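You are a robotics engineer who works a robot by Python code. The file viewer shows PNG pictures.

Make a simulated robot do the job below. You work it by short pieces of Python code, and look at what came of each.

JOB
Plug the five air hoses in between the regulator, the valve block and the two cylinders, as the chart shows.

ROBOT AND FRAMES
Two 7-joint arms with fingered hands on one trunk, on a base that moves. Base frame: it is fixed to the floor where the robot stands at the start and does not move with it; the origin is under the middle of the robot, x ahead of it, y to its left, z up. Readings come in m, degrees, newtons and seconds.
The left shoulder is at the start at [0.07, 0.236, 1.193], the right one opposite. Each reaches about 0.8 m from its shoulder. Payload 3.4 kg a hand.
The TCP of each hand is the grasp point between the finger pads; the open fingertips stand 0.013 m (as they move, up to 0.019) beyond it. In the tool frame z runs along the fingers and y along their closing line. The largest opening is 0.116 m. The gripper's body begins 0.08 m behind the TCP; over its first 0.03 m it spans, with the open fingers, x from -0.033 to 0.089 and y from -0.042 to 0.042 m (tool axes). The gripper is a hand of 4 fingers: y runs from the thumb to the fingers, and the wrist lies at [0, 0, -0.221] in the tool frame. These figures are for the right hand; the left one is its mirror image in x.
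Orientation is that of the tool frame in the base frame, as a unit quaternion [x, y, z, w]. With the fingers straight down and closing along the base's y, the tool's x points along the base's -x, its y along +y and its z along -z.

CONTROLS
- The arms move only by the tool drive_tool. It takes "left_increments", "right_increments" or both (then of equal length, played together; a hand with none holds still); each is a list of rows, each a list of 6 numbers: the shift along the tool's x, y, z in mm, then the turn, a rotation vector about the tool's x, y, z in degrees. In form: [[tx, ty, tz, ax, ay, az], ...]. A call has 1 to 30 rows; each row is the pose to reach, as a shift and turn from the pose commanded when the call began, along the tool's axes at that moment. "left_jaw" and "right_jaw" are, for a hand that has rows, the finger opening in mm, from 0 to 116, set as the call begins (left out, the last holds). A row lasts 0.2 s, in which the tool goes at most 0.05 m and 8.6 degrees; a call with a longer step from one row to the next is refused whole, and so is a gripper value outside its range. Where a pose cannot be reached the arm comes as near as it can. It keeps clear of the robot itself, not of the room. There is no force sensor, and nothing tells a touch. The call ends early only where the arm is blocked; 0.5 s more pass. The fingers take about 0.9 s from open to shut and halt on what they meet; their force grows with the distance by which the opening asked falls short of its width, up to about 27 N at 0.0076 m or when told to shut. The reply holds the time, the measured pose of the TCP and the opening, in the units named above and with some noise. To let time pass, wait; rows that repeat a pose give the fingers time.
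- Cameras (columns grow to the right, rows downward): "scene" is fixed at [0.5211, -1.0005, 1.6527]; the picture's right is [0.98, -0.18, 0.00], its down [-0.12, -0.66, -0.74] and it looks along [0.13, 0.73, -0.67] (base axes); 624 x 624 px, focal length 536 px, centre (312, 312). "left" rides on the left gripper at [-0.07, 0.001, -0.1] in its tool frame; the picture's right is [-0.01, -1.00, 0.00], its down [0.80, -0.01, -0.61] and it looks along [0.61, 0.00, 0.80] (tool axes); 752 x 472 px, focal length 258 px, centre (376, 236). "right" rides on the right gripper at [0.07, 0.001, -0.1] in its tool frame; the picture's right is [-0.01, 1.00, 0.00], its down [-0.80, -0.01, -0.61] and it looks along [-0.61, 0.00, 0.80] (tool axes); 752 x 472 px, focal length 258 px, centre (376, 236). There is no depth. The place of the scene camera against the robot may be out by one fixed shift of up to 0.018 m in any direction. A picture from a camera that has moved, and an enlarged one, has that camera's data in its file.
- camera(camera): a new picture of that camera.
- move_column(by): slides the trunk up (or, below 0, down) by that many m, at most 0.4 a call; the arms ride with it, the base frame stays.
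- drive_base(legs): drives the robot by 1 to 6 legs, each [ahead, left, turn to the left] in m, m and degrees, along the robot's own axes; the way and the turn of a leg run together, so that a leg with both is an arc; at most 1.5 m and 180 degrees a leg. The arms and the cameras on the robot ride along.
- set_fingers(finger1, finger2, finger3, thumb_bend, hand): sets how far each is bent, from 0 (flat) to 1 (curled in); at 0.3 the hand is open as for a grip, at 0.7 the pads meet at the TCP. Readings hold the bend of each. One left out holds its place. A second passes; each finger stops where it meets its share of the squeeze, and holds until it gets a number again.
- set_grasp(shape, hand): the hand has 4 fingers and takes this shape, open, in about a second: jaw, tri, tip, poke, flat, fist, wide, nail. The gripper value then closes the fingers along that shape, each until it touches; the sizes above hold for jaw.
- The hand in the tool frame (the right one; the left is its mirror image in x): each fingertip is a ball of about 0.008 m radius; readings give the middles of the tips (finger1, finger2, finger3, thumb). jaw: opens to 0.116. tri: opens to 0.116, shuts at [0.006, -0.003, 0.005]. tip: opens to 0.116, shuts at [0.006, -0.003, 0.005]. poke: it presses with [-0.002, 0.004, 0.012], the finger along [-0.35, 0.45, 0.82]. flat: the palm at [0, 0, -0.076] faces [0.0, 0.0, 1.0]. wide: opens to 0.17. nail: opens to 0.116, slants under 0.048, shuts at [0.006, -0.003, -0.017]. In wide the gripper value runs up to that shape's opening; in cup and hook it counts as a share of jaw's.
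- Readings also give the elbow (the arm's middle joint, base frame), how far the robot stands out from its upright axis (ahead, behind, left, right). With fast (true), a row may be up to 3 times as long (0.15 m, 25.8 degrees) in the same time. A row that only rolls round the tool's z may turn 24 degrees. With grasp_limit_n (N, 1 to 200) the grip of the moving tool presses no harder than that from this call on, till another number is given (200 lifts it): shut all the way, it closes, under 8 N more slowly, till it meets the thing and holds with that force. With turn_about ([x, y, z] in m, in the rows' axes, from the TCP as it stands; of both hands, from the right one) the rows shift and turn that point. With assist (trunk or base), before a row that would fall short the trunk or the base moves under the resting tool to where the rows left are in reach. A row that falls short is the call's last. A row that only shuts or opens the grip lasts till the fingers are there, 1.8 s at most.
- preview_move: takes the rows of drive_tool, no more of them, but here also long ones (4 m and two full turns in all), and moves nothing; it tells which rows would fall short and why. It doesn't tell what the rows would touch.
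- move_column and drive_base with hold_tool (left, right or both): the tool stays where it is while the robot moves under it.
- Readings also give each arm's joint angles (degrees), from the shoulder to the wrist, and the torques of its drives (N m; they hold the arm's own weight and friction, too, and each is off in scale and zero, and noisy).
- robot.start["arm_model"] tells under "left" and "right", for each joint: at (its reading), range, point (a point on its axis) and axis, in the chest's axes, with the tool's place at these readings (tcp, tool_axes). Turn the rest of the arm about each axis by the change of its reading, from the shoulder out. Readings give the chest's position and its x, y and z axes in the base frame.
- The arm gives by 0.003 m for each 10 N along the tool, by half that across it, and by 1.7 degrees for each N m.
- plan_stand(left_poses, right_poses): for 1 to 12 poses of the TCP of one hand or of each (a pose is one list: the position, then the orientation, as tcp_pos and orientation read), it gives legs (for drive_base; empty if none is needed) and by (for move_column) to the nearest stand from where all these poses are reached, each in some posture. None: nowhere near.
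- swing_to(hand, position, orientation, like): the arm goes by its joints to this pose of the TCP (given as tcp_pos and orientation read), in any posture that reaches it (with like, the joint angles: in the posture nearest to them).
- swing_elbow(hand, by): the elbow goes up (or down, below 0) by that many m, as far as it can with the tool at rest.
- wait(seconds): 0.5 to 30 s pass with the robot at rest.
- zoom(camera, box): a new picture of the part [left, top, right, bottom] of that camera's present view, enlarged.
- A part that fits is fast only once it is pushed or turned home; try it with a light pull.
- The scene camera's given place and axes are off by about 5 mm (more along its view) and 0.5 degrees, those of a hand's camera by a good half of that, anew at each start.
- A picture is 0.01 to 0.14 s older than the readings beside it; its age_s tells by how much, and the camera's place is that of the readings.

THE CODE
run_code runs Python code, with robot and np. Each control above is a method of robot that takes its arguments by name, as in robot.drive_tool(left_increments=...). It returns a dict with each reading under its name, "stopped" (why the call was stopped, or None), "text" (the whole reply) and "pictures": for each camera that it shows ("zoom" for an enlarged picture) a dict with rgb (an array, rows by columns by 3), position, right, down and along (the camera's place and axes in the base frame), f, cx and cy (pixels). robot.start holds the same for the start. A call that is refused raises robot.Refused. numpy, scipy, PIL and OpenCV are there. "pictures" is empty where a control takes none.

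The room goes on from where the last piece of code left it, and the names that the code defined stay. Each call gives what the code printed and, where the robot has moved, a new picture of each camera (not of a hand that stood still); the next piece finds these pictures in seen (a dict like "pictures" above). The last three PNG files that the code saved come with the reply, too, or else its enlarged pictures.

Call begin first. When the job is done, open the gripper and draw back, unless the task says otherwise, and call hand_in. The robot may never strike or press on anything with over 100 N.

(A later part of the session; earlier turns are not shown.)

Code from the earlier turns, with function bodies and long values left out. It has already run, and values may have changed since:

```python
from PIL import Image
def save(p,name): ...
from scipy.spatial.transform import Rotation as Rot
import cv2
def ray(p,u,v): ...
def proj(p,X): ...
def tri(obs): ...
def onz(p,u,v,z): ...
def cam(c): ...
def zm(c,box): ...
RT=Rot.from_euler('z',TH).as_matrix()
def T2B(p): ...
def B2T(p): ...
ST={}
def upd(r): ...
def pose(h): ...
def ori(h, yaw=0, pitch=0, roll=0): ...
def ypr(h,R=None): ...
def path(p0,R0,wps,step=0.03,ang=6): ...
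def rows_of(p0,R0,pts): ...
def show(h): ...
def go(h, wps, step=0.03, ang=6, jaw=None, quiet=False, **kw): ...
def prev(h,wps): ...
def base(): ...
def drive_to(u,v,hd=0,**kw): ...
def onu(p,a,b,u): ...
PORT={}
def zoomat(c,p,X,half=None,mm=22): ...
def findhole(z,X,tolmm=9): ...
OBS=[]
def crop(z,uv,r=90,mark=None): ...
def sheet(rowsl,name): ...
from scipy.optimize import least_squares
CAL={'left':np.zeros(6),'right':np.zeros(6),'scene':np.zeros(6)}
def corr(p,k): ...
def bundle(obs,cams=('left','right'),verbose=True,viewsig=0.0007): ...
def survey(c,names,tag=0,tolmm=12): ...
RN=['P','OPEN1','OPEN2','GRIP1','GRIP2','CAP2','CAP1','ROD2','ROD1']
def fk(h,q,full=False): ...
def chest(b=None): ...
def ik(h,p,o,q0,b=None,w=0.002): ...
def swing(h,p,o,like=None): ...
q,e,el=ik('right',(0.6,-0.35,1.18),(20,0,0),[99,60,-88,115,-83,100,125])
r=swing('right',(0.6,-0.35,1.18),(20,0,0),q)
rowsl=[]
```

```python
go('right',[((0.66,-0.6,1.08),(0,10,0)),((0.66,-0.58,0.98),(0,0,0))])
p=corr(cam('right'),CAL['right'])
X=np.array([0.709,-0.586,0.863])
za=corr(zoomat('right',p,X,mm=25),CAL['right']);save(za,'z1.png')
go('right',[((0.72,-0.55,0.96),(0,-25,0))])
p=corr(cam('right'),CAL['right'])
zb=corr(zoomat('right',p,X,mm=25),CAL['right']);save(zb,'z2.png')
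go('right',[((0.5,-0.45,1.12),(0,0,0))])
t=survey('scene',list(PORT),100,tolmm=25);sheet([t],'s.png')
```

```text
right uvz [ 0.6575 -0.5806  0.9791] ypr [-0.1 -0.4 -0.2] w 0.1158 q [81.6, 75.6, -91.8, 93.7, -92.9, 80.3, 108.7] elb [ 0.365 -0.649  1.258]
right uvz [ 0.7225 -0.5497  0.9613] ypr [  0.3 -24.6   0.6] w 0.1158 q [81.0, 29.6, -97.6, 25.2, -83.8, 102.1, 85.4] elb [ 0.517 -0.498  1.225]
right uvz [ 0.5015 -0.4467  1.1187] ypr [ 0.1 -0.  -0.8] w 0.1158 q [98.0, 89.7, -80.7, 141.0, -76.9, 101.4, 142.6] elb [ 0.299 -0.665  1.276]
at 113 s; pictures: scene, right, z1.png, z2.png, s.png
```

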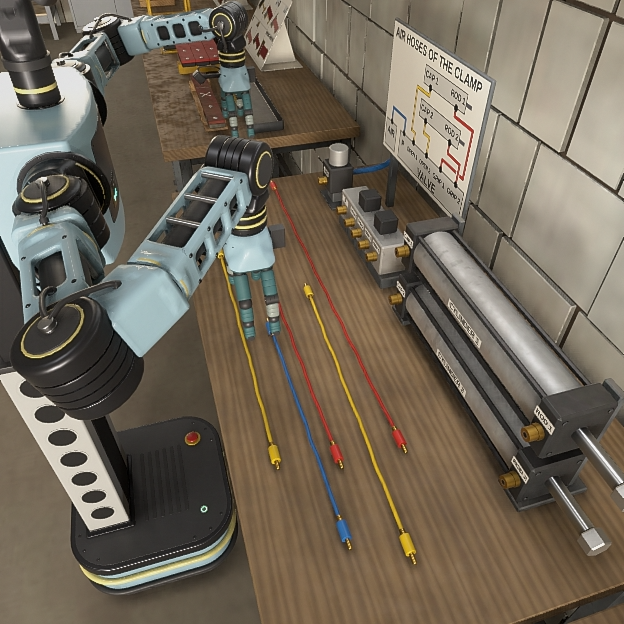

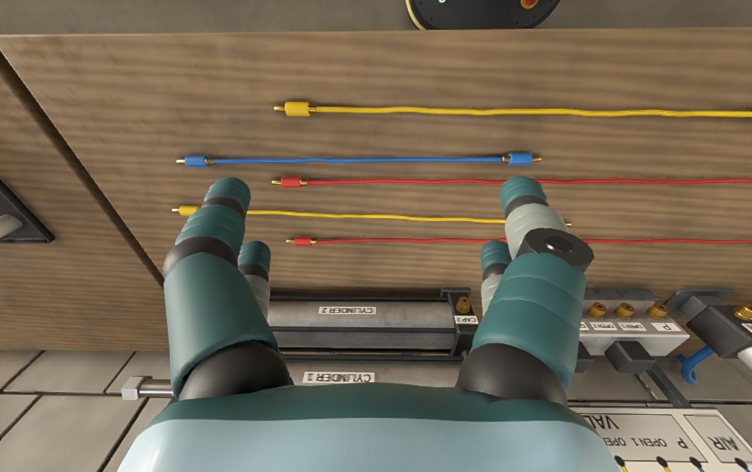

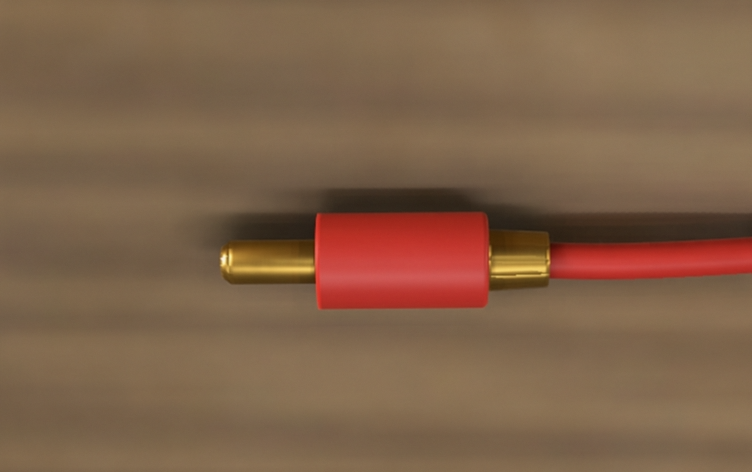

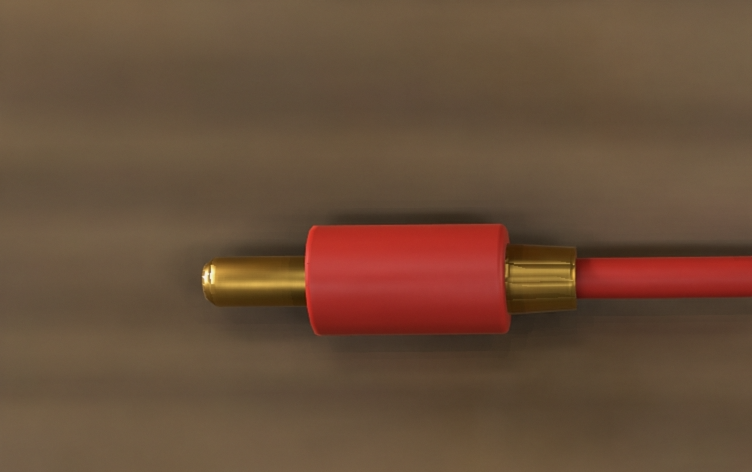

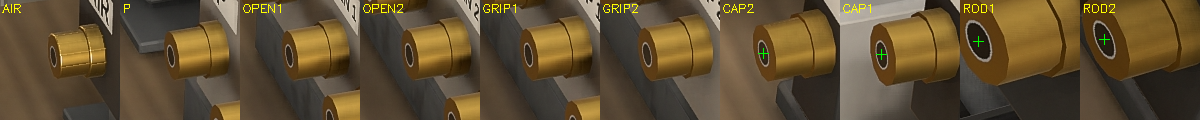

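```python
pts={}
for n,a,b in [('tip',(220,262),(202,281.5)),('front',(317,261),(310,280)),('back',(488,260),(507,279)),('fer',(549,259.5),(576,278)),('hose',(740,257),(740,276))]:
    X,e=tri([(za,*a),(zb,*b)]);pts[n]=B2T(X);print(n,pts[n],e)
for z,w in ((za,[96,44,35,60]),(zb,[111,50,41,69])):
    d=T2B(pts['front'])-z['position'];dep=d@z['along'];dy=d@z['down']
    print(np.array(w)*dep/z['f']*np.cos(np.arctan(dy/dep))*1000)
# scene: add the valve ports by hand-tuned detector
ps=cam('scene')
for n,(a,b) in dict(AIR=(52,57),P=(170-120,55),OPEN1=(289-240,54.5),OPEN2=(408-360,54.5),GRIP1=(526-480,54.5),GRIP2=(645-600,54)).items():
    z=zoomat('scene',ps,PORT[n]);uv=np.round(proj(z,T2B(PORT[n])))+np.array([a,b])-60+0.5
    OBS.append(dict(c='scene',n=n,tag=100,cam={k:v for k,v in z.items() if k!='rgb'},uv=uv,size=(8,8)))
bundle(OBS,cams=('left','right','scene'));
```

```text
tip [ 0.7156 -0.612   0.86  ] [0.1, 0.1]
front [ 0.7154 -0.5961  0.8602] [0.2, 0.2]
back [ 0.7154 -0.5677  0.8598] [0.0, 0.0]
fer [ 0.7153 -0.5577  0.8599] [0.0, 0.0]
hose [ 0.7136 -0.5307  0.8639] [3.5, 3.5]
[15.7032  7.1973  5.7251  9.8145]
[15.9841  7.2001  5.904   9.9361]
AIR [0.8146 0.2272 0.9158] 4
CAP1 [ 0.818  -0.2838  1.0296] 6
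CAP2 [ 0.8176 -0.2839  0.9047] 9
GRIP1 [ 0.8165 -0.0917  0.9158] 14
GRIP2 [ 0.8169 -0.1414  0.9157] 13
OPEN1 [0.8159 0.008  0.9159] 14
OPEN2 [ 0.8162 -0.0419  0.9159] 12
P [0.8155 0.0677 0.916 ] 14
ROD1 [ 0.8199 -0.7291  1.0301] 6
ROD2 [ 0.8197 -0.7292  0.9051] 6
left [ 1.248  -1.0173  8.0424] [-0.0117  0.0874 -0.2456]
right [ 0.0429 -2.77   -4.6971] [ 0.1891  0.0451 -0.2651]
scene [ 5.3352  1.8924 -9.2003] [-0.0664 -0.0358 -0.1351]
rms mm 0.07760412861988067 max 0.4504639915414874
view [0.4379 0.3399 0.3876] [0.0488 0.0456 0.0396]
at 113 s; pictures: 261_zoom.png, 262_zoom.png, 263_zoom.png
```

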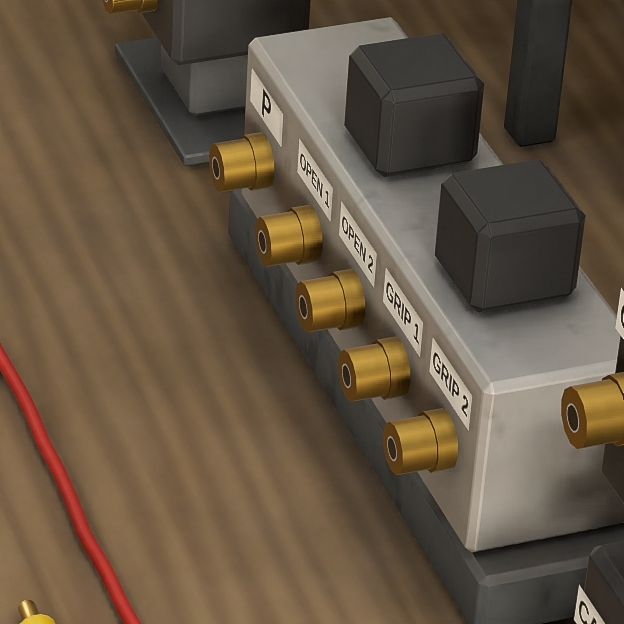

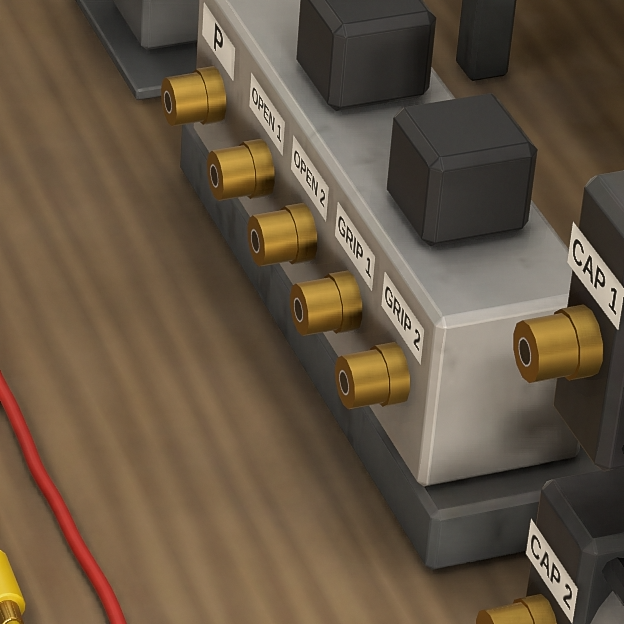

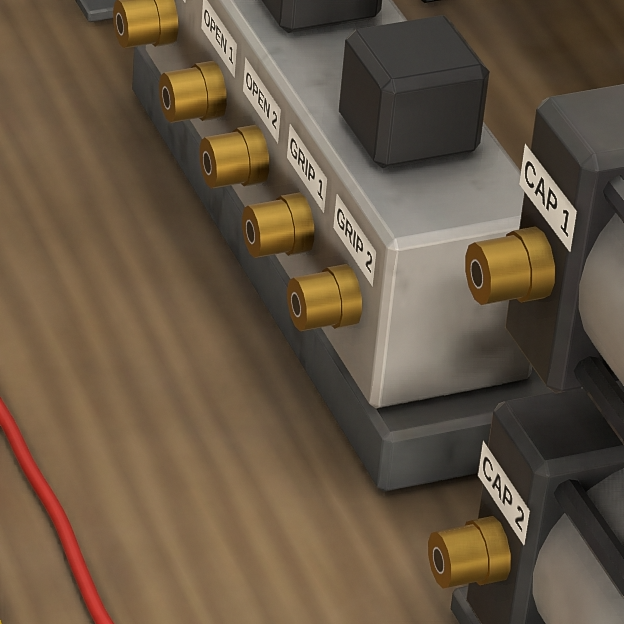

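```python
go('right',[((0.6,-0.42,1.05),(0,0,0))],jaw=16)
go('left',[((0.6,0.05,1.10),(-50,20,0)),((0.6,-0.2,1.10),(-90,45,0))])
p=corr(cam('left'),CAL['left'])
z=corr(zm('left',[226,130,526,420]),CAL['left'])
P,R=pose('right')
im=z['rgb'].copy()
for x in np.arange(-0.1,0.121,0.02):
    for zz in np.arange(-0.28,0.021,0.02):
        uv=proj(z,P+R@np.array([x,0,zz])); cv2.circle(im,tuple(int(round(a)) for a in uv),1,(255,0,0) if abs(x)<1e-6 or abs(zz)<1e-6 else (0,255,0),-1)
Image.fromarray(cv2.resize(im[::-1,::-1],None,fx=2,fy=2)).save('z1.png')
```

```text
right uvz [ 0.5983 -0.422   1.0521] ypr [0.2 0.  0.3] w 0.0144 q [88.9, 72.0, -88.4, 122.5, -89.9, 90.3, 140.6] elb [ 0.381 -0.642  1.272]
left uvz [ 0.6014 -0.1983  1.1009] ypr [-90.1  44.8   0.3] w 0.1157 q [79.2, 41.3, -81.5, 116.5, -82.8, 51.9, 69.7] elb [0.486 0.242 1.234]
at 120 s; pictures: scene, right, left, z1.png
```

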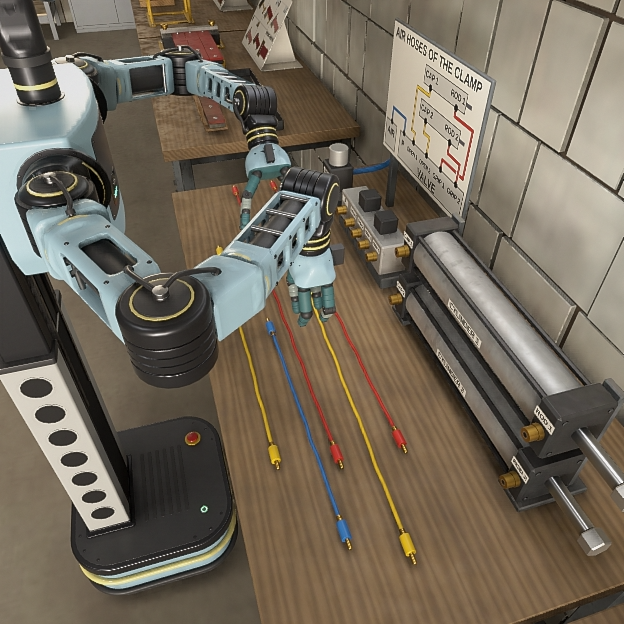

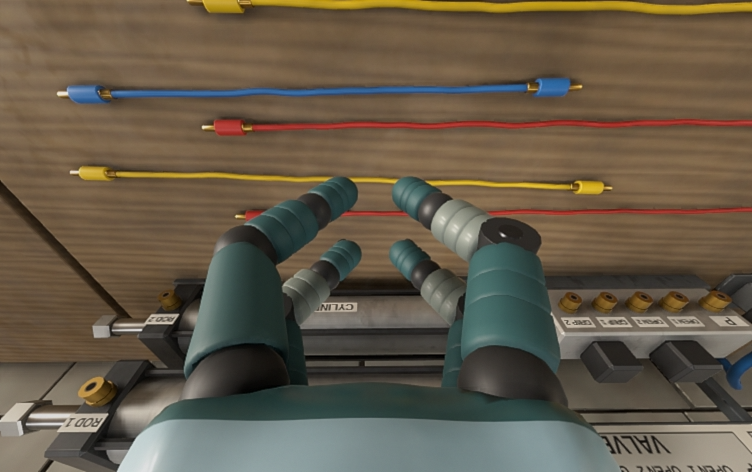

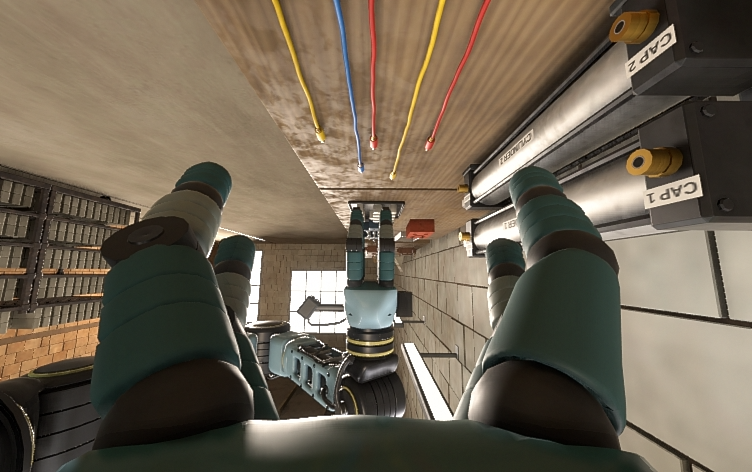

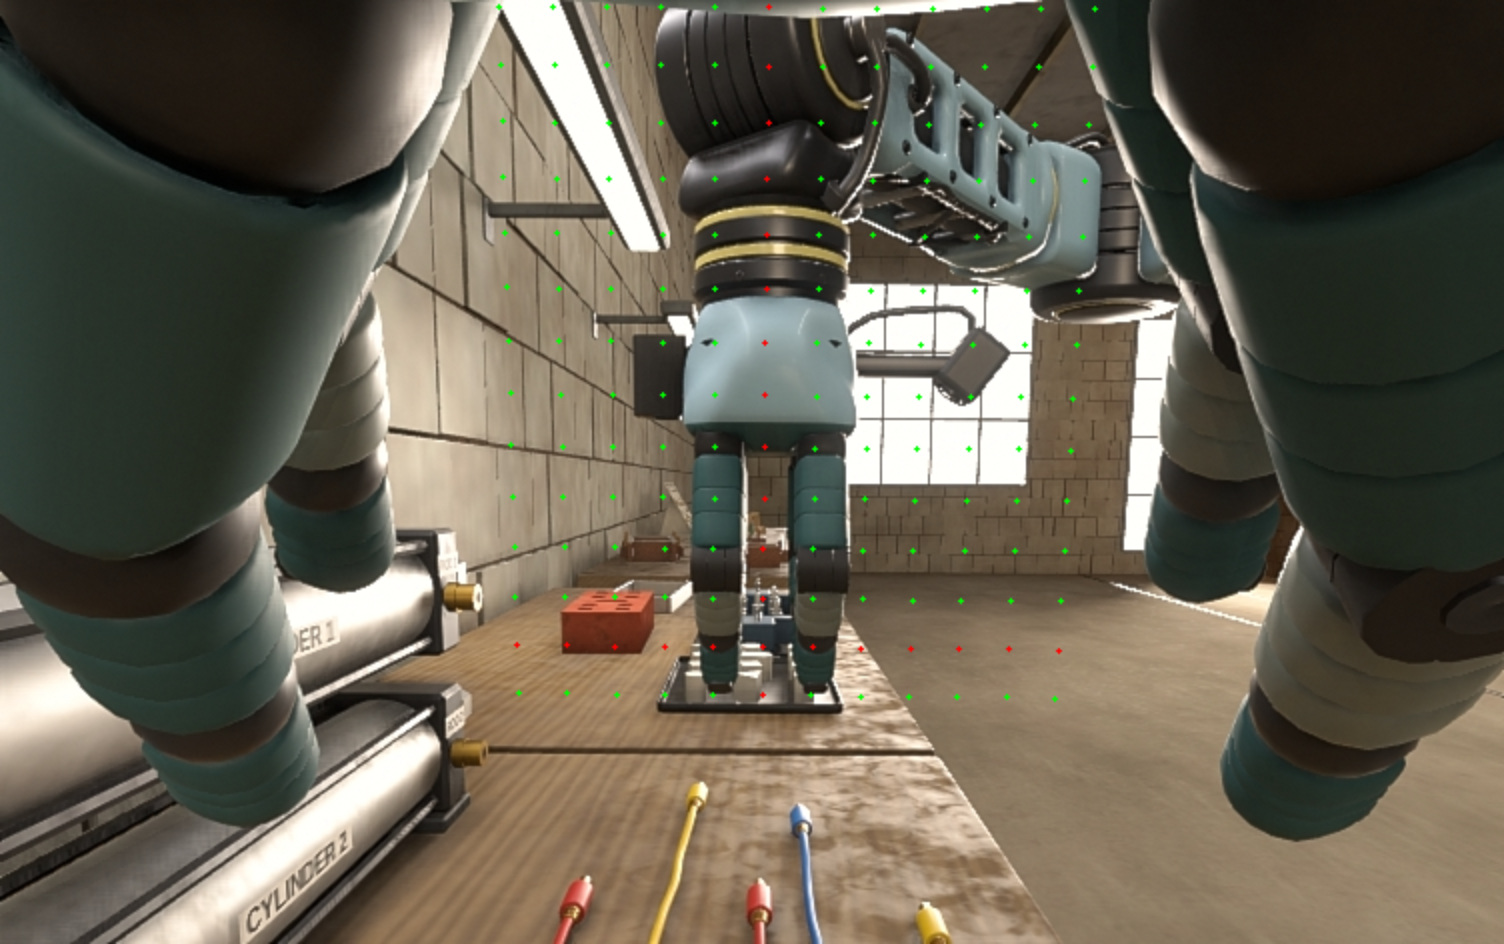

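```python
go('left',[((0.58,0.05,1.15),(-50,20,0)),((0.55,0.15,1.18),(0,0,0))])
go('right',[((0.55,-0.45,1.18),(0,0,0))])
for h,p in (('right',(0.58,-0.38,1.2)),('left',(0.58,0.08,1.2))):
    q,e,el=ik(h,p,(0,0,0),[100,60,-85,120,100,-105,-45]);print(q,e,el)
    try:
        r=swing(h,p,(0,0,0),q)
    except robot.Refused as ex: print('refused',ex)
```

```text
left uvz [0.5513 0.1496 1.1794] ypr [-0.1 -0.2 -0.3] w 0.1157 q [96.5, 79.2, -71.1, 125.3, -73.5, 109.5, 138.7] elb [0.342 0.344 1.292]
right uvz [ 0.5481 -0.4474  1.1786] ypr [-0.4 -0.3  0.1] w 0.0149 q [100.4, 79.0, -75.1, 126.9, -72.5, 108.6, 141.7] elb [ 0.349 -0.655  1.294]
[ 106.   62.  -80.  119.  109. -107.  -29.] 0.0 [ 0.416 -0.617  1.322]
right uvz [ 0.5806 -0.3792  1.2   ] ypr [-0.2 -0.1  0.1] w 0.015 q [101.2, 61.7, -74.5, 119.6, 107.9, -108.8, -27.8] elb [ 0.422 -0.618  1.313]
[ 106.   63.  -80.  118.  109. -107.  -31.] 0.0 [0.409 0.312 1.323]
left uvz [0.5813 0.0799 1.2   ] ypr [ 0.2 -0.  -0.1] w 0.1158 q [108.7, 63.3, -83.3, 119.3, 109.2, -105.8, -30.9] elb [0.403 0.313 1.33 ]
at 136 s; pictures: scene, right, left
```

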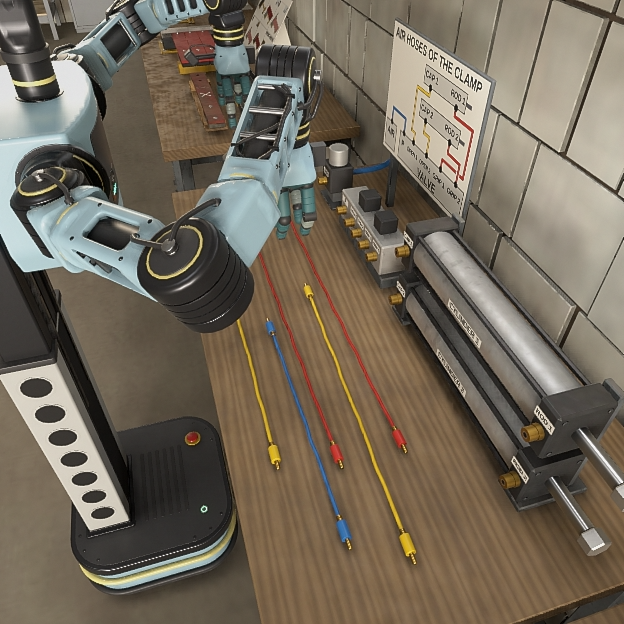

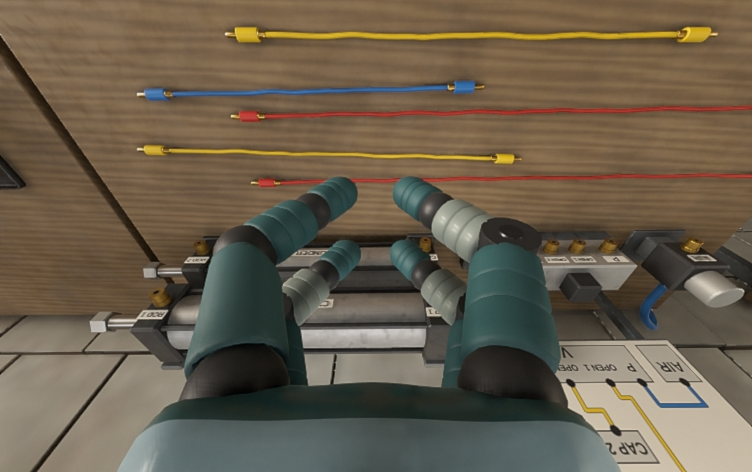

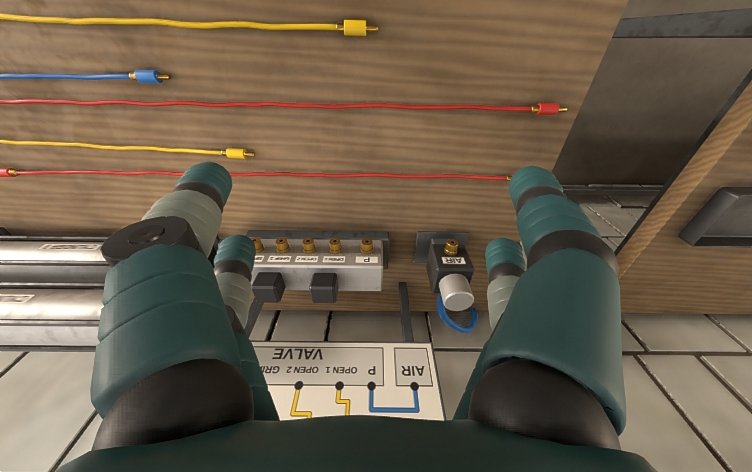

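```python
r=drive_to(0.2,-0.47);r=drive_to(0.28,-0.47)
show('left');show('right')
def check(c,names,tolmm=12):
    p=corr(cam(c),CAL[c]);out={}
    for n in names:
        z0=zoomat(c,p,PORT[n])
        if z0 is None: continue
        z=corr(z0,CAL[c]);b=findhole(z,PORT[n],tolmm)
        if b is None: continue
        uv=np.array(b[1:3])+0.5
        o,d=ray(z,*uv);X=T2B(PORT[n]);e=B2T(o+d*((X-o)@d)-X)
        out[n]=(z,uv);print(c,n,'miss mm',(e*1000).round(1))
    return out
a=check('left',list(PORT));b=check('right',list(PORT))
for P_,o in [((0.7154,-0.563,0.866),(-90,0,0)),((0.76,-0.729,0.91),(0,0,28)),((0.79,-0.729,0.91),(0,0,28)),((0.79,-0.729,1.035),(0,0,0))]:
    print(ik('right',P_,o,ST['right_joint angles']))
print(ik('left',(0.70,-0.52,0.97),(-65,35,0),ST['left_joint angles']))
```

```text
base [ 0.197 -0.478  0.5  ]
base [ 0.281 -0.474  0.3  ]
left uvz [ 0.6675 -0.239   1.1997] ypr [ 0.2  0.1 -0. ] w 0.1158 q [108.6, 63.3, -83.3, 119.3, 109.1, -105.8, -30.9] elb [ 0.492 -0.006  1.33 ]
right uvz [ 0.6665 -0.6987  1.2008] ypr [-0.2 -0.1  0.1] w 0.015 q [100.3, 61.7, -73.8, 119.7, 107.6, -109.0, -27.8] elb [ 0.501 -0.935  1.318]
left AIR miss mm [-0.3  0.1 -0. ]
left OPEN2 miss mm [-0.  -0.9 -0.5]
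left GRIP1 miss mm [-0.1 -1.2 -0.5]
left GRIP2 miss mm [-0.1 -1.5 -0.4]
left CAP2 miss mm [-0.3 -1.4  0. ]
left CAP1 miss mm [-0.6 -1.8 -0.2]
left ROD2 miss mm [ 0.3  0.5 -0.5]
right GRIP1 miss mm [ 0.3 -0.   0.1]
right GRIP2 miss mm [ 0.2 -0.   0.1]
right CAP2 miss mm [0.1 0.  0.1]
right CAP1 miss mm [ 0.1 -0.1 -0.2]
right ROD2 miss mm [ 0.   1.1 -0.1]
(array([ 61.,  31., -88.,  94.,  64., -79.,  66.]), np.float64(0.0), array([ 0.572, -0.822,  1.159]))
(array([ 62.,  62., -83.,  87., 106., -61., -76.]), np.float64(0.0), array([ 0.492, -0.934,  1.21 ]))
(array([ 62.,  56., -81.,  77., 106., -65., -78.]), np.float64(0.0), array([ 0.513, -0.917,  1.2  ]))
(array([ 85.,  53., -87.,  93.,  87., -89., -49.]), np.float64(0.0), array([ 0.543, -0.907,  1.264]))
(array([  77.,   32., -100.,  114.,   57.,  -47.,  -63.]), np.float64(0.0), array([ 0.59 , -0.113,  1.217]))
at 140 s; pictures: scene, right, left, 290_zoom.png, 291_zoom.png, 292_zoom.png
```

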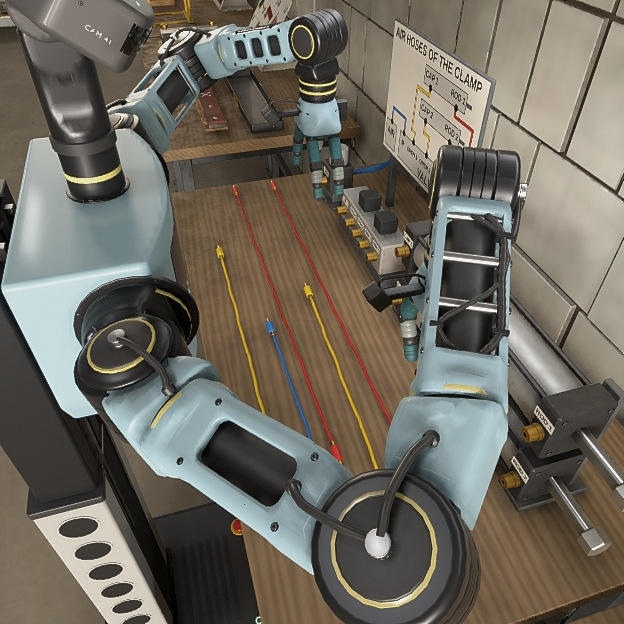

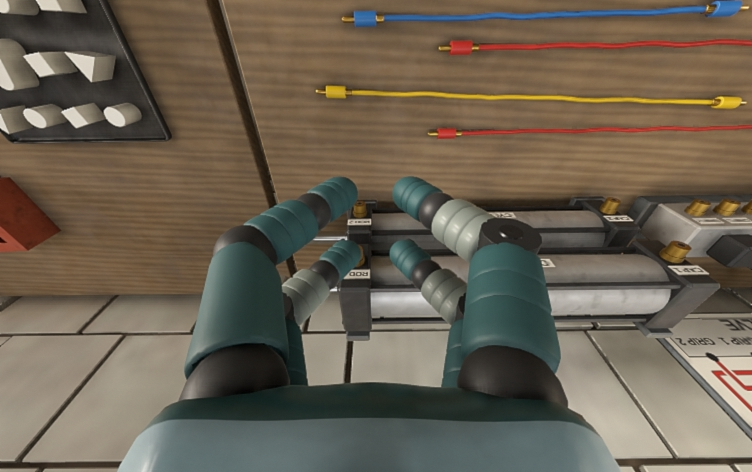

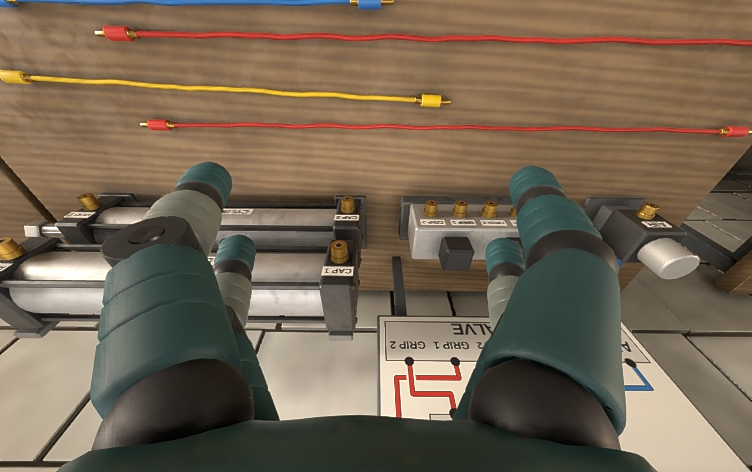

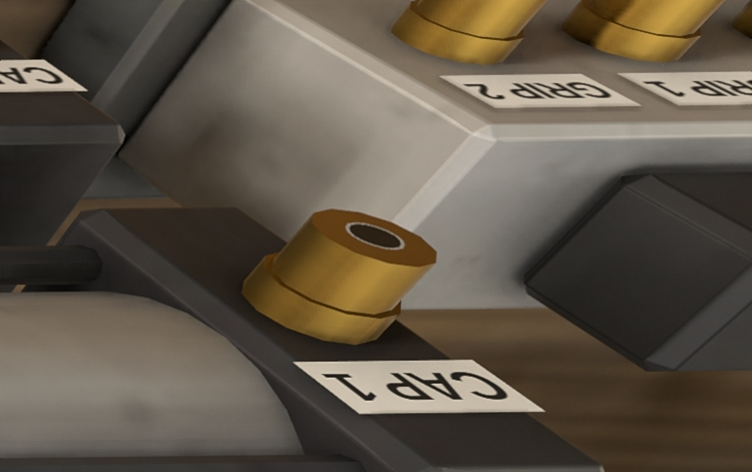

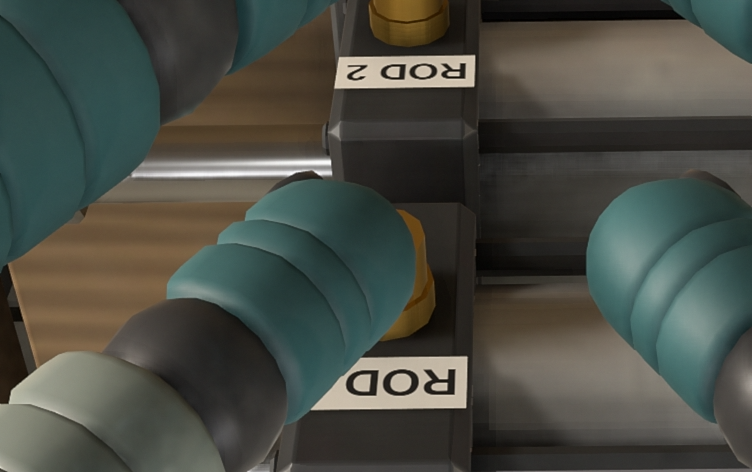

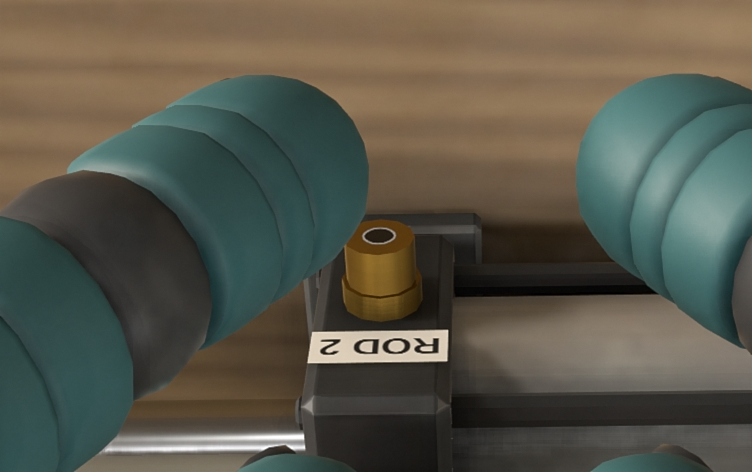

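```python
from scipy.spatial import ConvexHull
def projn(p,X):
    d=np.asarray(X)-p['position'];z=d@p['along']
    return np.stack([p['cx']+p['f']*(d@p['right'])/z,p['cy']+p['f']*(d@p['down'])/z],-1)
def dirv(yaw,pit):
    a,b=np.radians([yaw,pit]);return np.array([np.cos(a)*np.cos(b),np.sin(a)*np.cos(b),np.sin(b)])
def angs(d): return np.degrees(np.arctan2(d[1],d[0])),np.degrees(np.arcsin(d[2]/np.linalg.norm(d)))
ANG=np.linspace(0,2*np.pi,48,endpoint=False)
def circ(C,d,s,r):
    a=np.cross(d,[0.01,0.02,1]);a/=np.linalg.norm(a);b=np.cross(d,a)
    return (C+d*s+r*(np.outer(np.cos(ANG),a)+np.outer(np.sin(ANG),b)))@RT.T
SLEEVE=[(-0.014,0.0074),(-0.0134,0.0079),(0.0134,0.0079),(0.014,0.0074)]
PIN=[(0.014,0.0036),(0.0285,0.0036),(0.030,0.0024)]
FER=[(-0.014,0.005),(-0.024,0.0045)]
def hull(z,C,d,prof):
    q=projn(z,np.vstack([circ(C,d,s,r) for s,r in prof]));h=ConvexHull(q);return q[h.vertices],h.equations
def sdist(eq,pts): return (pts@eq[:,:2].T+eq[:,2]).max(1)
def cmask(rgb,col):
    im=cv2.GaussianBlur(rgb.astype(np.float32),(0,0),0.8);R,G,B=im[...,0],im[...,1],im[...,2]
    if col=='red': m=((R-np.maximum(G,B))/(R+15)>0.42)&(G-B<0.2*R)
    elif col=='blue': m=((B-R)/(B+15)>0.3)&((B-G)/(B+15)>0.13)
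    else: m=((np.minimum(R,G)-B)/(R+15)>0.45)&(G/(R+1)>0.74)
    teal=(G>R*1.08)&(G>B*0.88)
    return m,teal
def edgepts(z,col,C,d):
    m,teal=cmask(z['rgb'],col)
    m=cv2.morphologyEx(m.astype(np.uint8),cv2.MORPH_OPEN,np.ones((3,3),np.uint8))
    n,lab=cv2.connectedComponents(m)
    hv,eq=hull(z,C,d,SLEEVE);hm=np.zeros(m.shape,np.uint8);cv2.fillPoly(hm,[np.round(hv).astype(np.int32)],1)
    cnt=np.bincount(lab[hm>0],minlength=n);cnt[0]=0
    if cnt.max()==0: return np.zeros((0,2))
    keep=[i for i in range(1,n) if cnt[i]>0.25*cnt.max()]
    mm=np.isin(lab,keep).astype(np.uint8)
    cs,_=cv2.findContours(mm,cv2.RETR_EXTERNAL,cv2.CHAIN_APPROX_NONE)
    pts=np.vstack([c[:,0,:] for c in cs])
    td=cv2.dilate(cv2.morphologyEx(teal.astype(np.uint8),cv2.MORPH_OPEN,np.ones((3,3),np.uint8)),np.ones((11,11),np.uint8))
    H,W=m.shape
    ok=(td[pts[:,1],pts[:,0]]==0)&(pts[:,0]>1)&(pts[:,1]>1)&(pts[:,0]<W-2)&(pts[:,1]<H-2)
    return pts[ok]+0.5
def fitplug(zs,col,C,d,zfix=None,name='fit.png',extra=None):
    x=np.concatenate([np.array(C)*1000,angs(d)]);x0=x.copy()
    for it in range(3):
        C=x[:3]/1000;d=dirv(*x[3:]);E=[]
        for z in zs:
            pts=edgepts(z,col,C,d);s=z['f']/((T2B(C)-z['position'])@z['along'])/1000
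            if it>0 and len(pts):
                for prof in (PIN,FER+[(-0.034,0.004)]):
                    pts=pts[sdist(hull(z,C,d,prof)[1],pts)>0.7*s]
            E.append((pts[::2],s))
        def f(x):
            C=x[:3]/1000;d=dirv(*x[3:]);r=[]
            for z,(pts,s) in zip(zs,E):
                if len(pts): r.append((sdist(hull(z,C,d,SLEEVE)[1],pts)+0.5)/s)
            r.append((x-x0)*0.005)
            if zfix is not None: r+=[np.full(60,(x[2]-zfix*1000)*0.3),np.full(60,x[4]*0.03)]
            return np.concatenate(r)
        sol=least_squares(f,x,loss='cauchy' if it else 'soft_l1',f_scale=[0.6,0.25,0.12][it],diff_step=None);x=sol.x
    C=x[:3]/1000;d=dirv(*x[3:]);ims=[];q=[]
    for z,(pts,s) in zip(zs,E):
        im=np.ascontiguousarray(z['rgb']).copy()
        for prof in (SLEEVE,PIN,FER):
            cv2.polylines(im,[np.round((hull(z,C,d,prof)[0]-0.5)*16).astype(np.int32)],True,(0,255,0),1,cv2.LINE_AA,4)
        for a in pts[::3]: im[int(a[1]),int(a[0])]=(255,0,255)
        if extra is not None:
            cv2.drawMarker(im,tuple(int(a) for a in proj(z,T2B(extra))),(0,255,255),cv2.MARKER_CROSS,12,1)
        if len(pts):
            r=(sdist(hull(z,C,d,SLEEVE)[1],pts)+0.5)/s;q.append((len(pts),round(float(np.median(np.abs(r))),2),round(float((np.abs(r)<0.3).mean()),2)))
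        ims.append(cv2.resize(im,(int(im.shape[1]*472/im.shape[0]),472))[::-1,::-1] if im.shape[0]==472 else cv2.resize(im,(472,472)))
    if name: Image.fromarray(np.hstack(ims)).save(name)
    print('plug C',C,'yaw/pitch',x[3:].round(1),q)
    return C,d
def zcam(c,X,mm=30):
    p=corr(cam(c),CAL[c]);z=zoomat(c,p,X,mm=mm)
    return None if z is None else corr(z,CAL[c])
ZP=0.860
go('right',[((0.68,-0.6,1.1),(-45,0,0)),((0.70,-0.565,1.0),(-90,0,0)),((0.7154,-0.563,0.91),(-90,0,0))],jaw=40)
C=np.array([0.7154,-0.582,ZP]);d=dirv(-90,0)
z=zcam('right',C);C1,d1=fitplug([z],'red',C,d,name='z1.png');C,d=fitplug([z],'red',C,d,zfix=ZP)
fitplug([za,zb],'red',C,d,name='z2.png')
```

```text
right uvz [ 0.7142 -0.5634  0.9099] ypr [-90.    0.2   0.3] w 0.0387 q [74.8, 32.9, -98.2, 101.4, 73.5, -76.8, 71.6] elb [ 0.59  -0.834  1.211]
plug C [ 0.7158 -0.5811  0.86  ] yaw/pitch [-89.8   0.8] [(245, 0.04, 1.0)]
plug C [ 0.7158 -0.5811  0.86  ] yaw/pitch [-89.8   0.5] [(245, 0.04, 1.0)]
plug C [ 0.7154 -0.5818  0.86  ] yaw/pitch [-89.5  -0.3] [(200, 0.05, 0.99), (230, 0.07, 1.0)]
at 145 s; pictures: scene, right, z1.png, fit.png, z2.png
```

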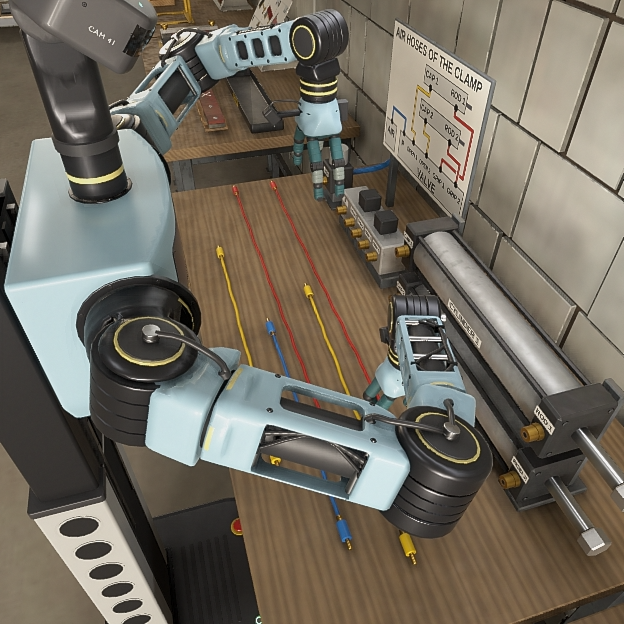

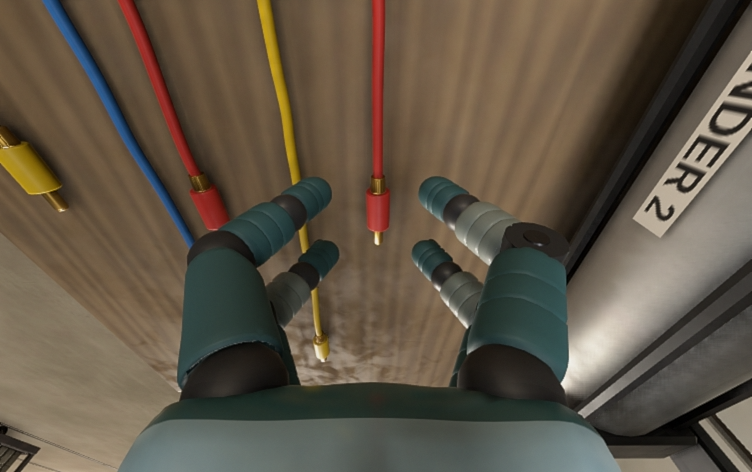

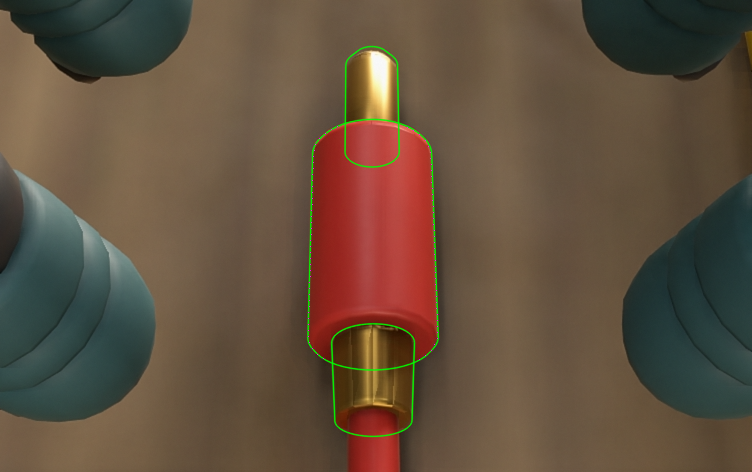

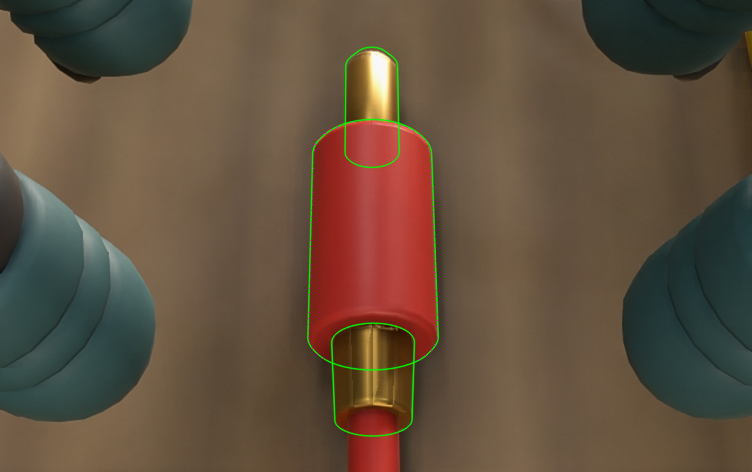

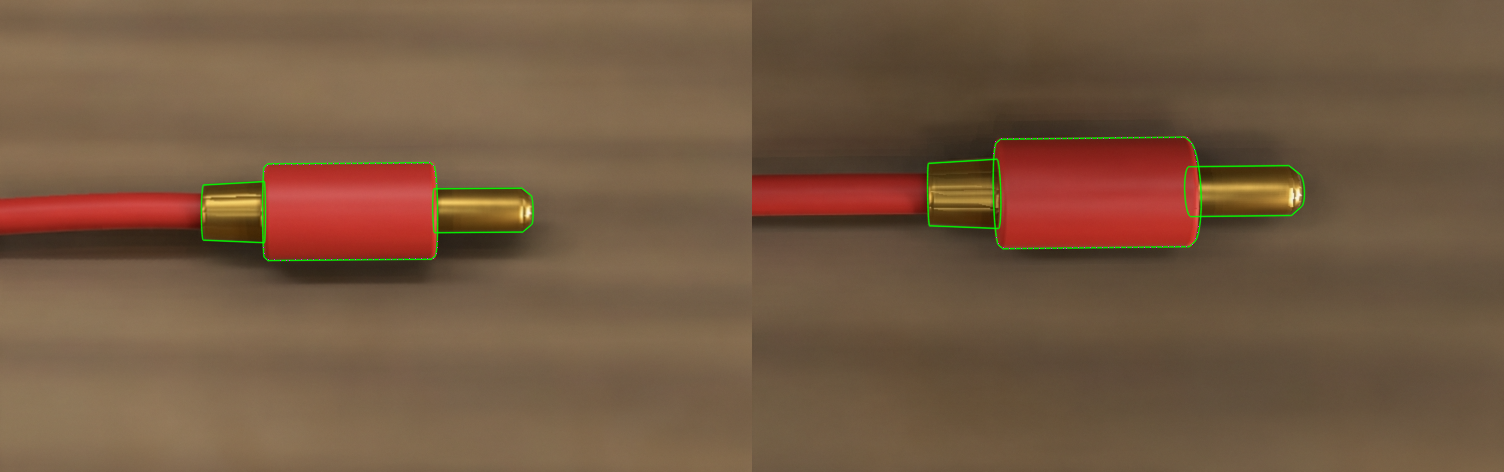

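```python
def intool(h,C,d):
    P,R=pose(h);return R.T@(T2B(C)-P),R.T@T2B(d)
def rel(h,dp,n=1,drot=None,about=None,**kw):
    # shift in bench axes, from the commanded pose
    P,R=pose(h);t=R.T@T2B(dp)*1000;a=np.zeros(3) if drot is None else R.T@T2B(drot)
    rows=[[float(x) for x in list(t*i/n)+list(a*i/n)] for i in range(1,n+1)]
    if about is not None: kw['turn_about']=[float(x) for x in R.T@(T2B(about)-P)]
    return upd(robot.drive_tool(**{h+'_increments':rows},**kw))
def jaw(h,w,n=1,**kw):
    r=upd(robot.drive_tool(**{h+'_increments':[[0,0,0,0,0,0]]*n,h+'_jaw':w},**kw))
    print('w',ST[h+'_width'],'tips',(np.array(ST[h+'_fingertips'])*1000).round(1).tolist(),ST[h+'_bend']);return r
T=C-d*0.0185;T[2]=0.872
go('right',[(T,(-89.7,0,0))],step=0.012,jaw=30)
z=zcam('right',C);C,d=fitplug([z],'red',C,d);print(intool('right',C,d))
```

```text
right uvz [ 0.718  -0.5627  0.8725] ypr [-90.   -0.3  -0.4] w 0.0304 q [71.8, 30.7, -100.6, 95.9, 71.9, -72.2, 69.6] elb [ 0.59  -0.824  1.196]
plug C [ 0.7157 -0.5817  0.8579] yaw/pitch [-89.8   0.9] [(231, 0.04, 0.99)]
(array([-0.019 , -0.0023,  0.0146]), array([-0.9998,  0.0033, -0.0209]))
at 147 s; pictures: scene, right, fit.png
```

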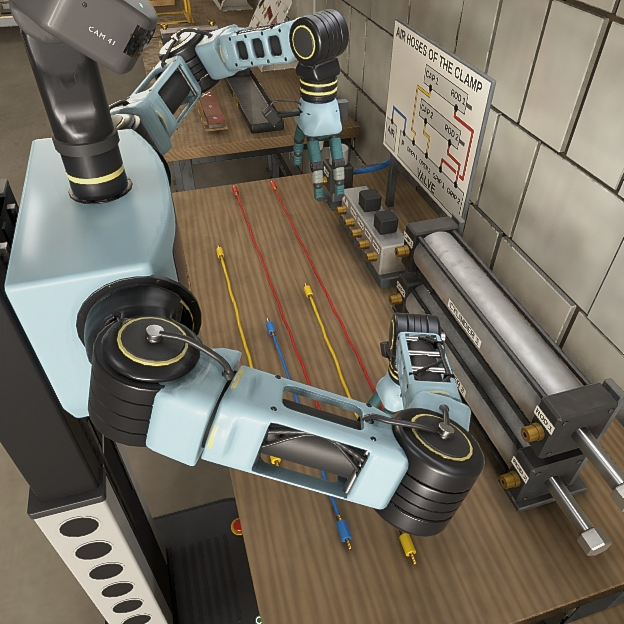

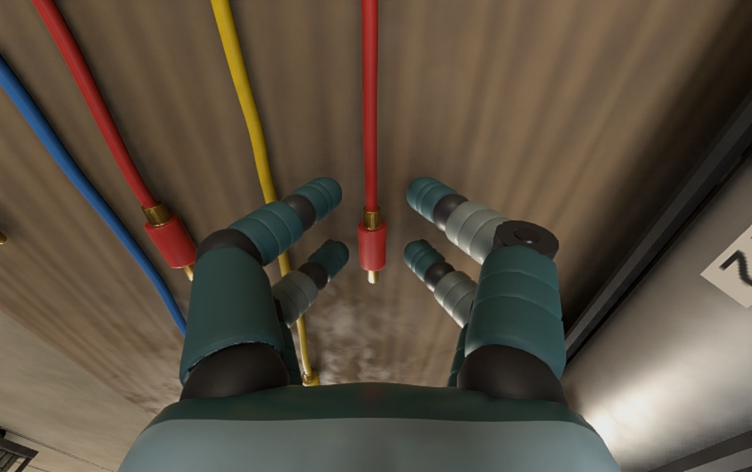

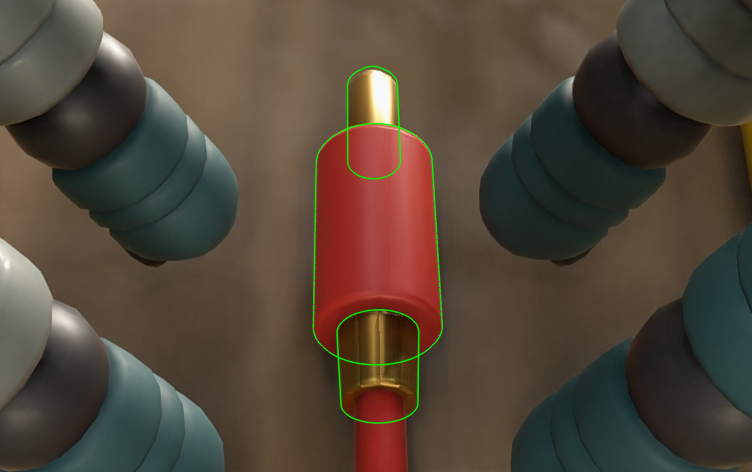

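```python
def relt(h,t,n=1,a=(0,0,0),**kw):
    rows=[[float(x) for x in list(np.array(t)*1000*i/n)+list(np.array(a)*i/n)] for i in range(1,n+1)]
    return upd(robot.drive_tool(**{h+'_increments':rows},**kw))
relt('right',(0,-0.0023,0.0075),2);show('right');print(ST['right_joint torques'])
z=zcam('right',C);C,d=fitplug([z],'red',C,d);print(intool('right',C,d))
```

```text
right uvz [ 0.7151 -0.5621  0.8653] ypr [-90.   -0.4  -0.4] w 0.0306 q [71.0, 30.5, -100.9, 95.6, 71.2, -71.4, 69.9] elb [ 0.587 -0.824  1.19 ]
[10.9, -0.43, 4.95, 0.98, 0.01, 0.16, -0.02]
plug C [ 0.7162 -0.5814  0.8579] yaw/pitch [-89.8   0.6] [(267, 0.05, 0.85)]
(array([-0.0194,  0.0012,  0.0072]), array([-0.9998,  0.0039, -0.0175]))
at 148 s; pictures: scene, right, fit.png
```

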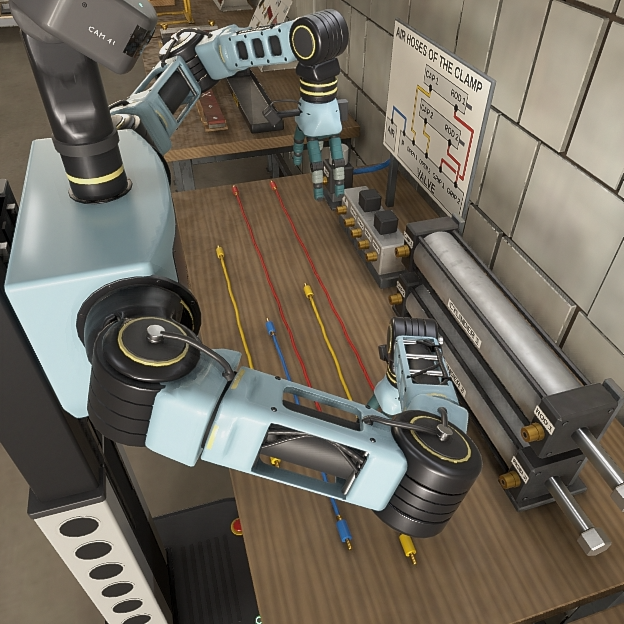

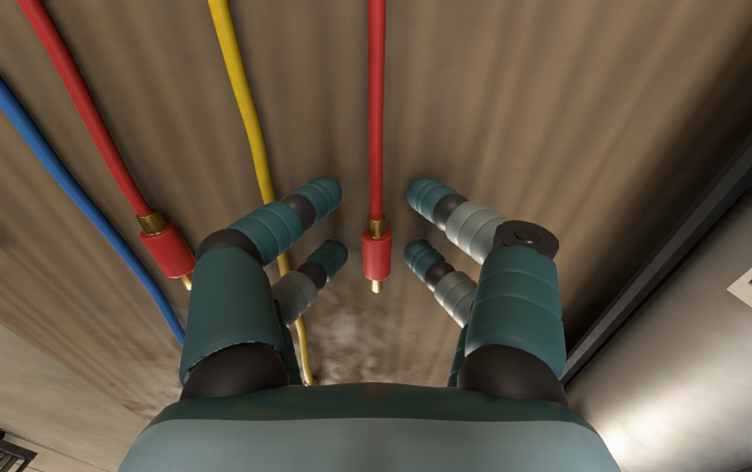

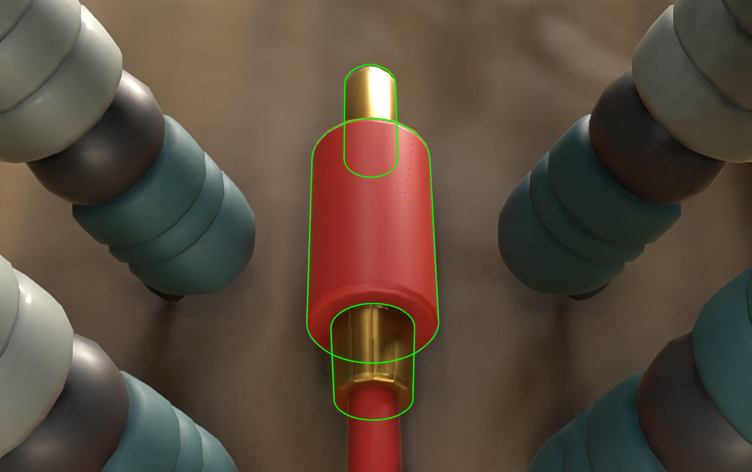

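```python
relt('right',(0,0.0008,0.002),1);show('right');print(ST['right_joint torques'])
z=zcam('right',C);C,d=fitplug([z],'red',C,d,name=None);print(intool('right',C,d))
jaw('right',0,grasp_limit_n=6)
z=zcam('right',C);C,d=fitplug([z],'red',C,d,name='z1.png');print(intool('right',C,d))
jaw('right',0,n=3,grasp_limit_n=200)
z=zcam('right',C);C,d=fitplug([z],'red',C,d,name='z2.png');G=intool('right',C,d);print(G)
def fromtool(h,G):
    P,R=pose(h);return B2T(P+R@G[0]),B2T(R@G[1])
rel('right',(0,0,0.04),5);show('right')
C,d=fromtool('right',G);z=zcam('right',C);C,d=fitplug([z],'red',C,d,name='z3.png');G=intool('right',C,d);print(G,ST['right_fingertips'])
```

```text
right uvz [ 0.7153 -0.5628  0.8632] ypr [-90.   -0.3  -0.2] w 0.0308 q [70.8, 30.4, -101.0, 95.2, 71.0, -71.3, 69.7] elb [ 0.589 -0.824  1.193]
[9.74, -0.05, 4.3, 0.53, 0.01, 0.18, -0.05]
plug C [ 0.7163 -0.5826  0.8596] yaw/pitch [-89.7   0.6] [(253, 0.05, 0.9)]
(array([-0.0198,  0.0011,  0.0035]), array([-0.9999,  0.0055, -0.0143]))
w 0.0142 tips [[18.5, 14.6, 3.6], [-18.7, 17.2, 3.4], [-18.7, -17.1, 4.9], [19.7, -12.4, 5.9]] [0.65, 0.64, 0.64, 0.66]
plug C [ 0.7163 -0.5827  0.8595] yaw/pitch [-89.9   0.5] [(250, 0.05, 0.9)]
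(array([-0.0198,  0.0013,  0.0036]), array([-0.9999,  0.0021, -0.0151]))
w 0.0016 tips [[19.0, 11.2, 5.5], [-18.9, 12.2, 2.9], [-19.4, -12.5, 3.8], [18.6, -7.4, 6.4]] [0.68, 0.68, 0.67, 0.7]
plug C [ 0.7169 -0.5849  0.8546] yaw/pitch [-78.3  34.5] [(206, 0.94, 0.31)]
(array([-0.0223,  0.0017,  0.0109]), array([-0.8003,  0.162 , -0.5773]))
right uvz [ 0.7153 -0.5616  0.9018] ypr [-89.9  -0.4  -0.2] w 0.0017 q [73.9, 32.2, -98.3, 99.4, 73.6, -75.7, 70.5] elb [ 0.591 -0.831  1.205]
plug C [ 0.7178 -0.585   0.8906] yaw/pitch [-77.5  34.6] [(208, 0.87, 0.31)]
(array([-0.0235,  0.0025,  0.011 ]), array([-0.8001,  0.1739, -0.5741])) [[0.019, 0.0112, 0.0055], [-0.0191, 0.0111, 0.0032], [-0.0187, -0.012, 0.0028], [0.0186, -0.0074, 0.0064]]
at 152 s; pictures: scene, right, z1.png, z2.png, z3.png
```

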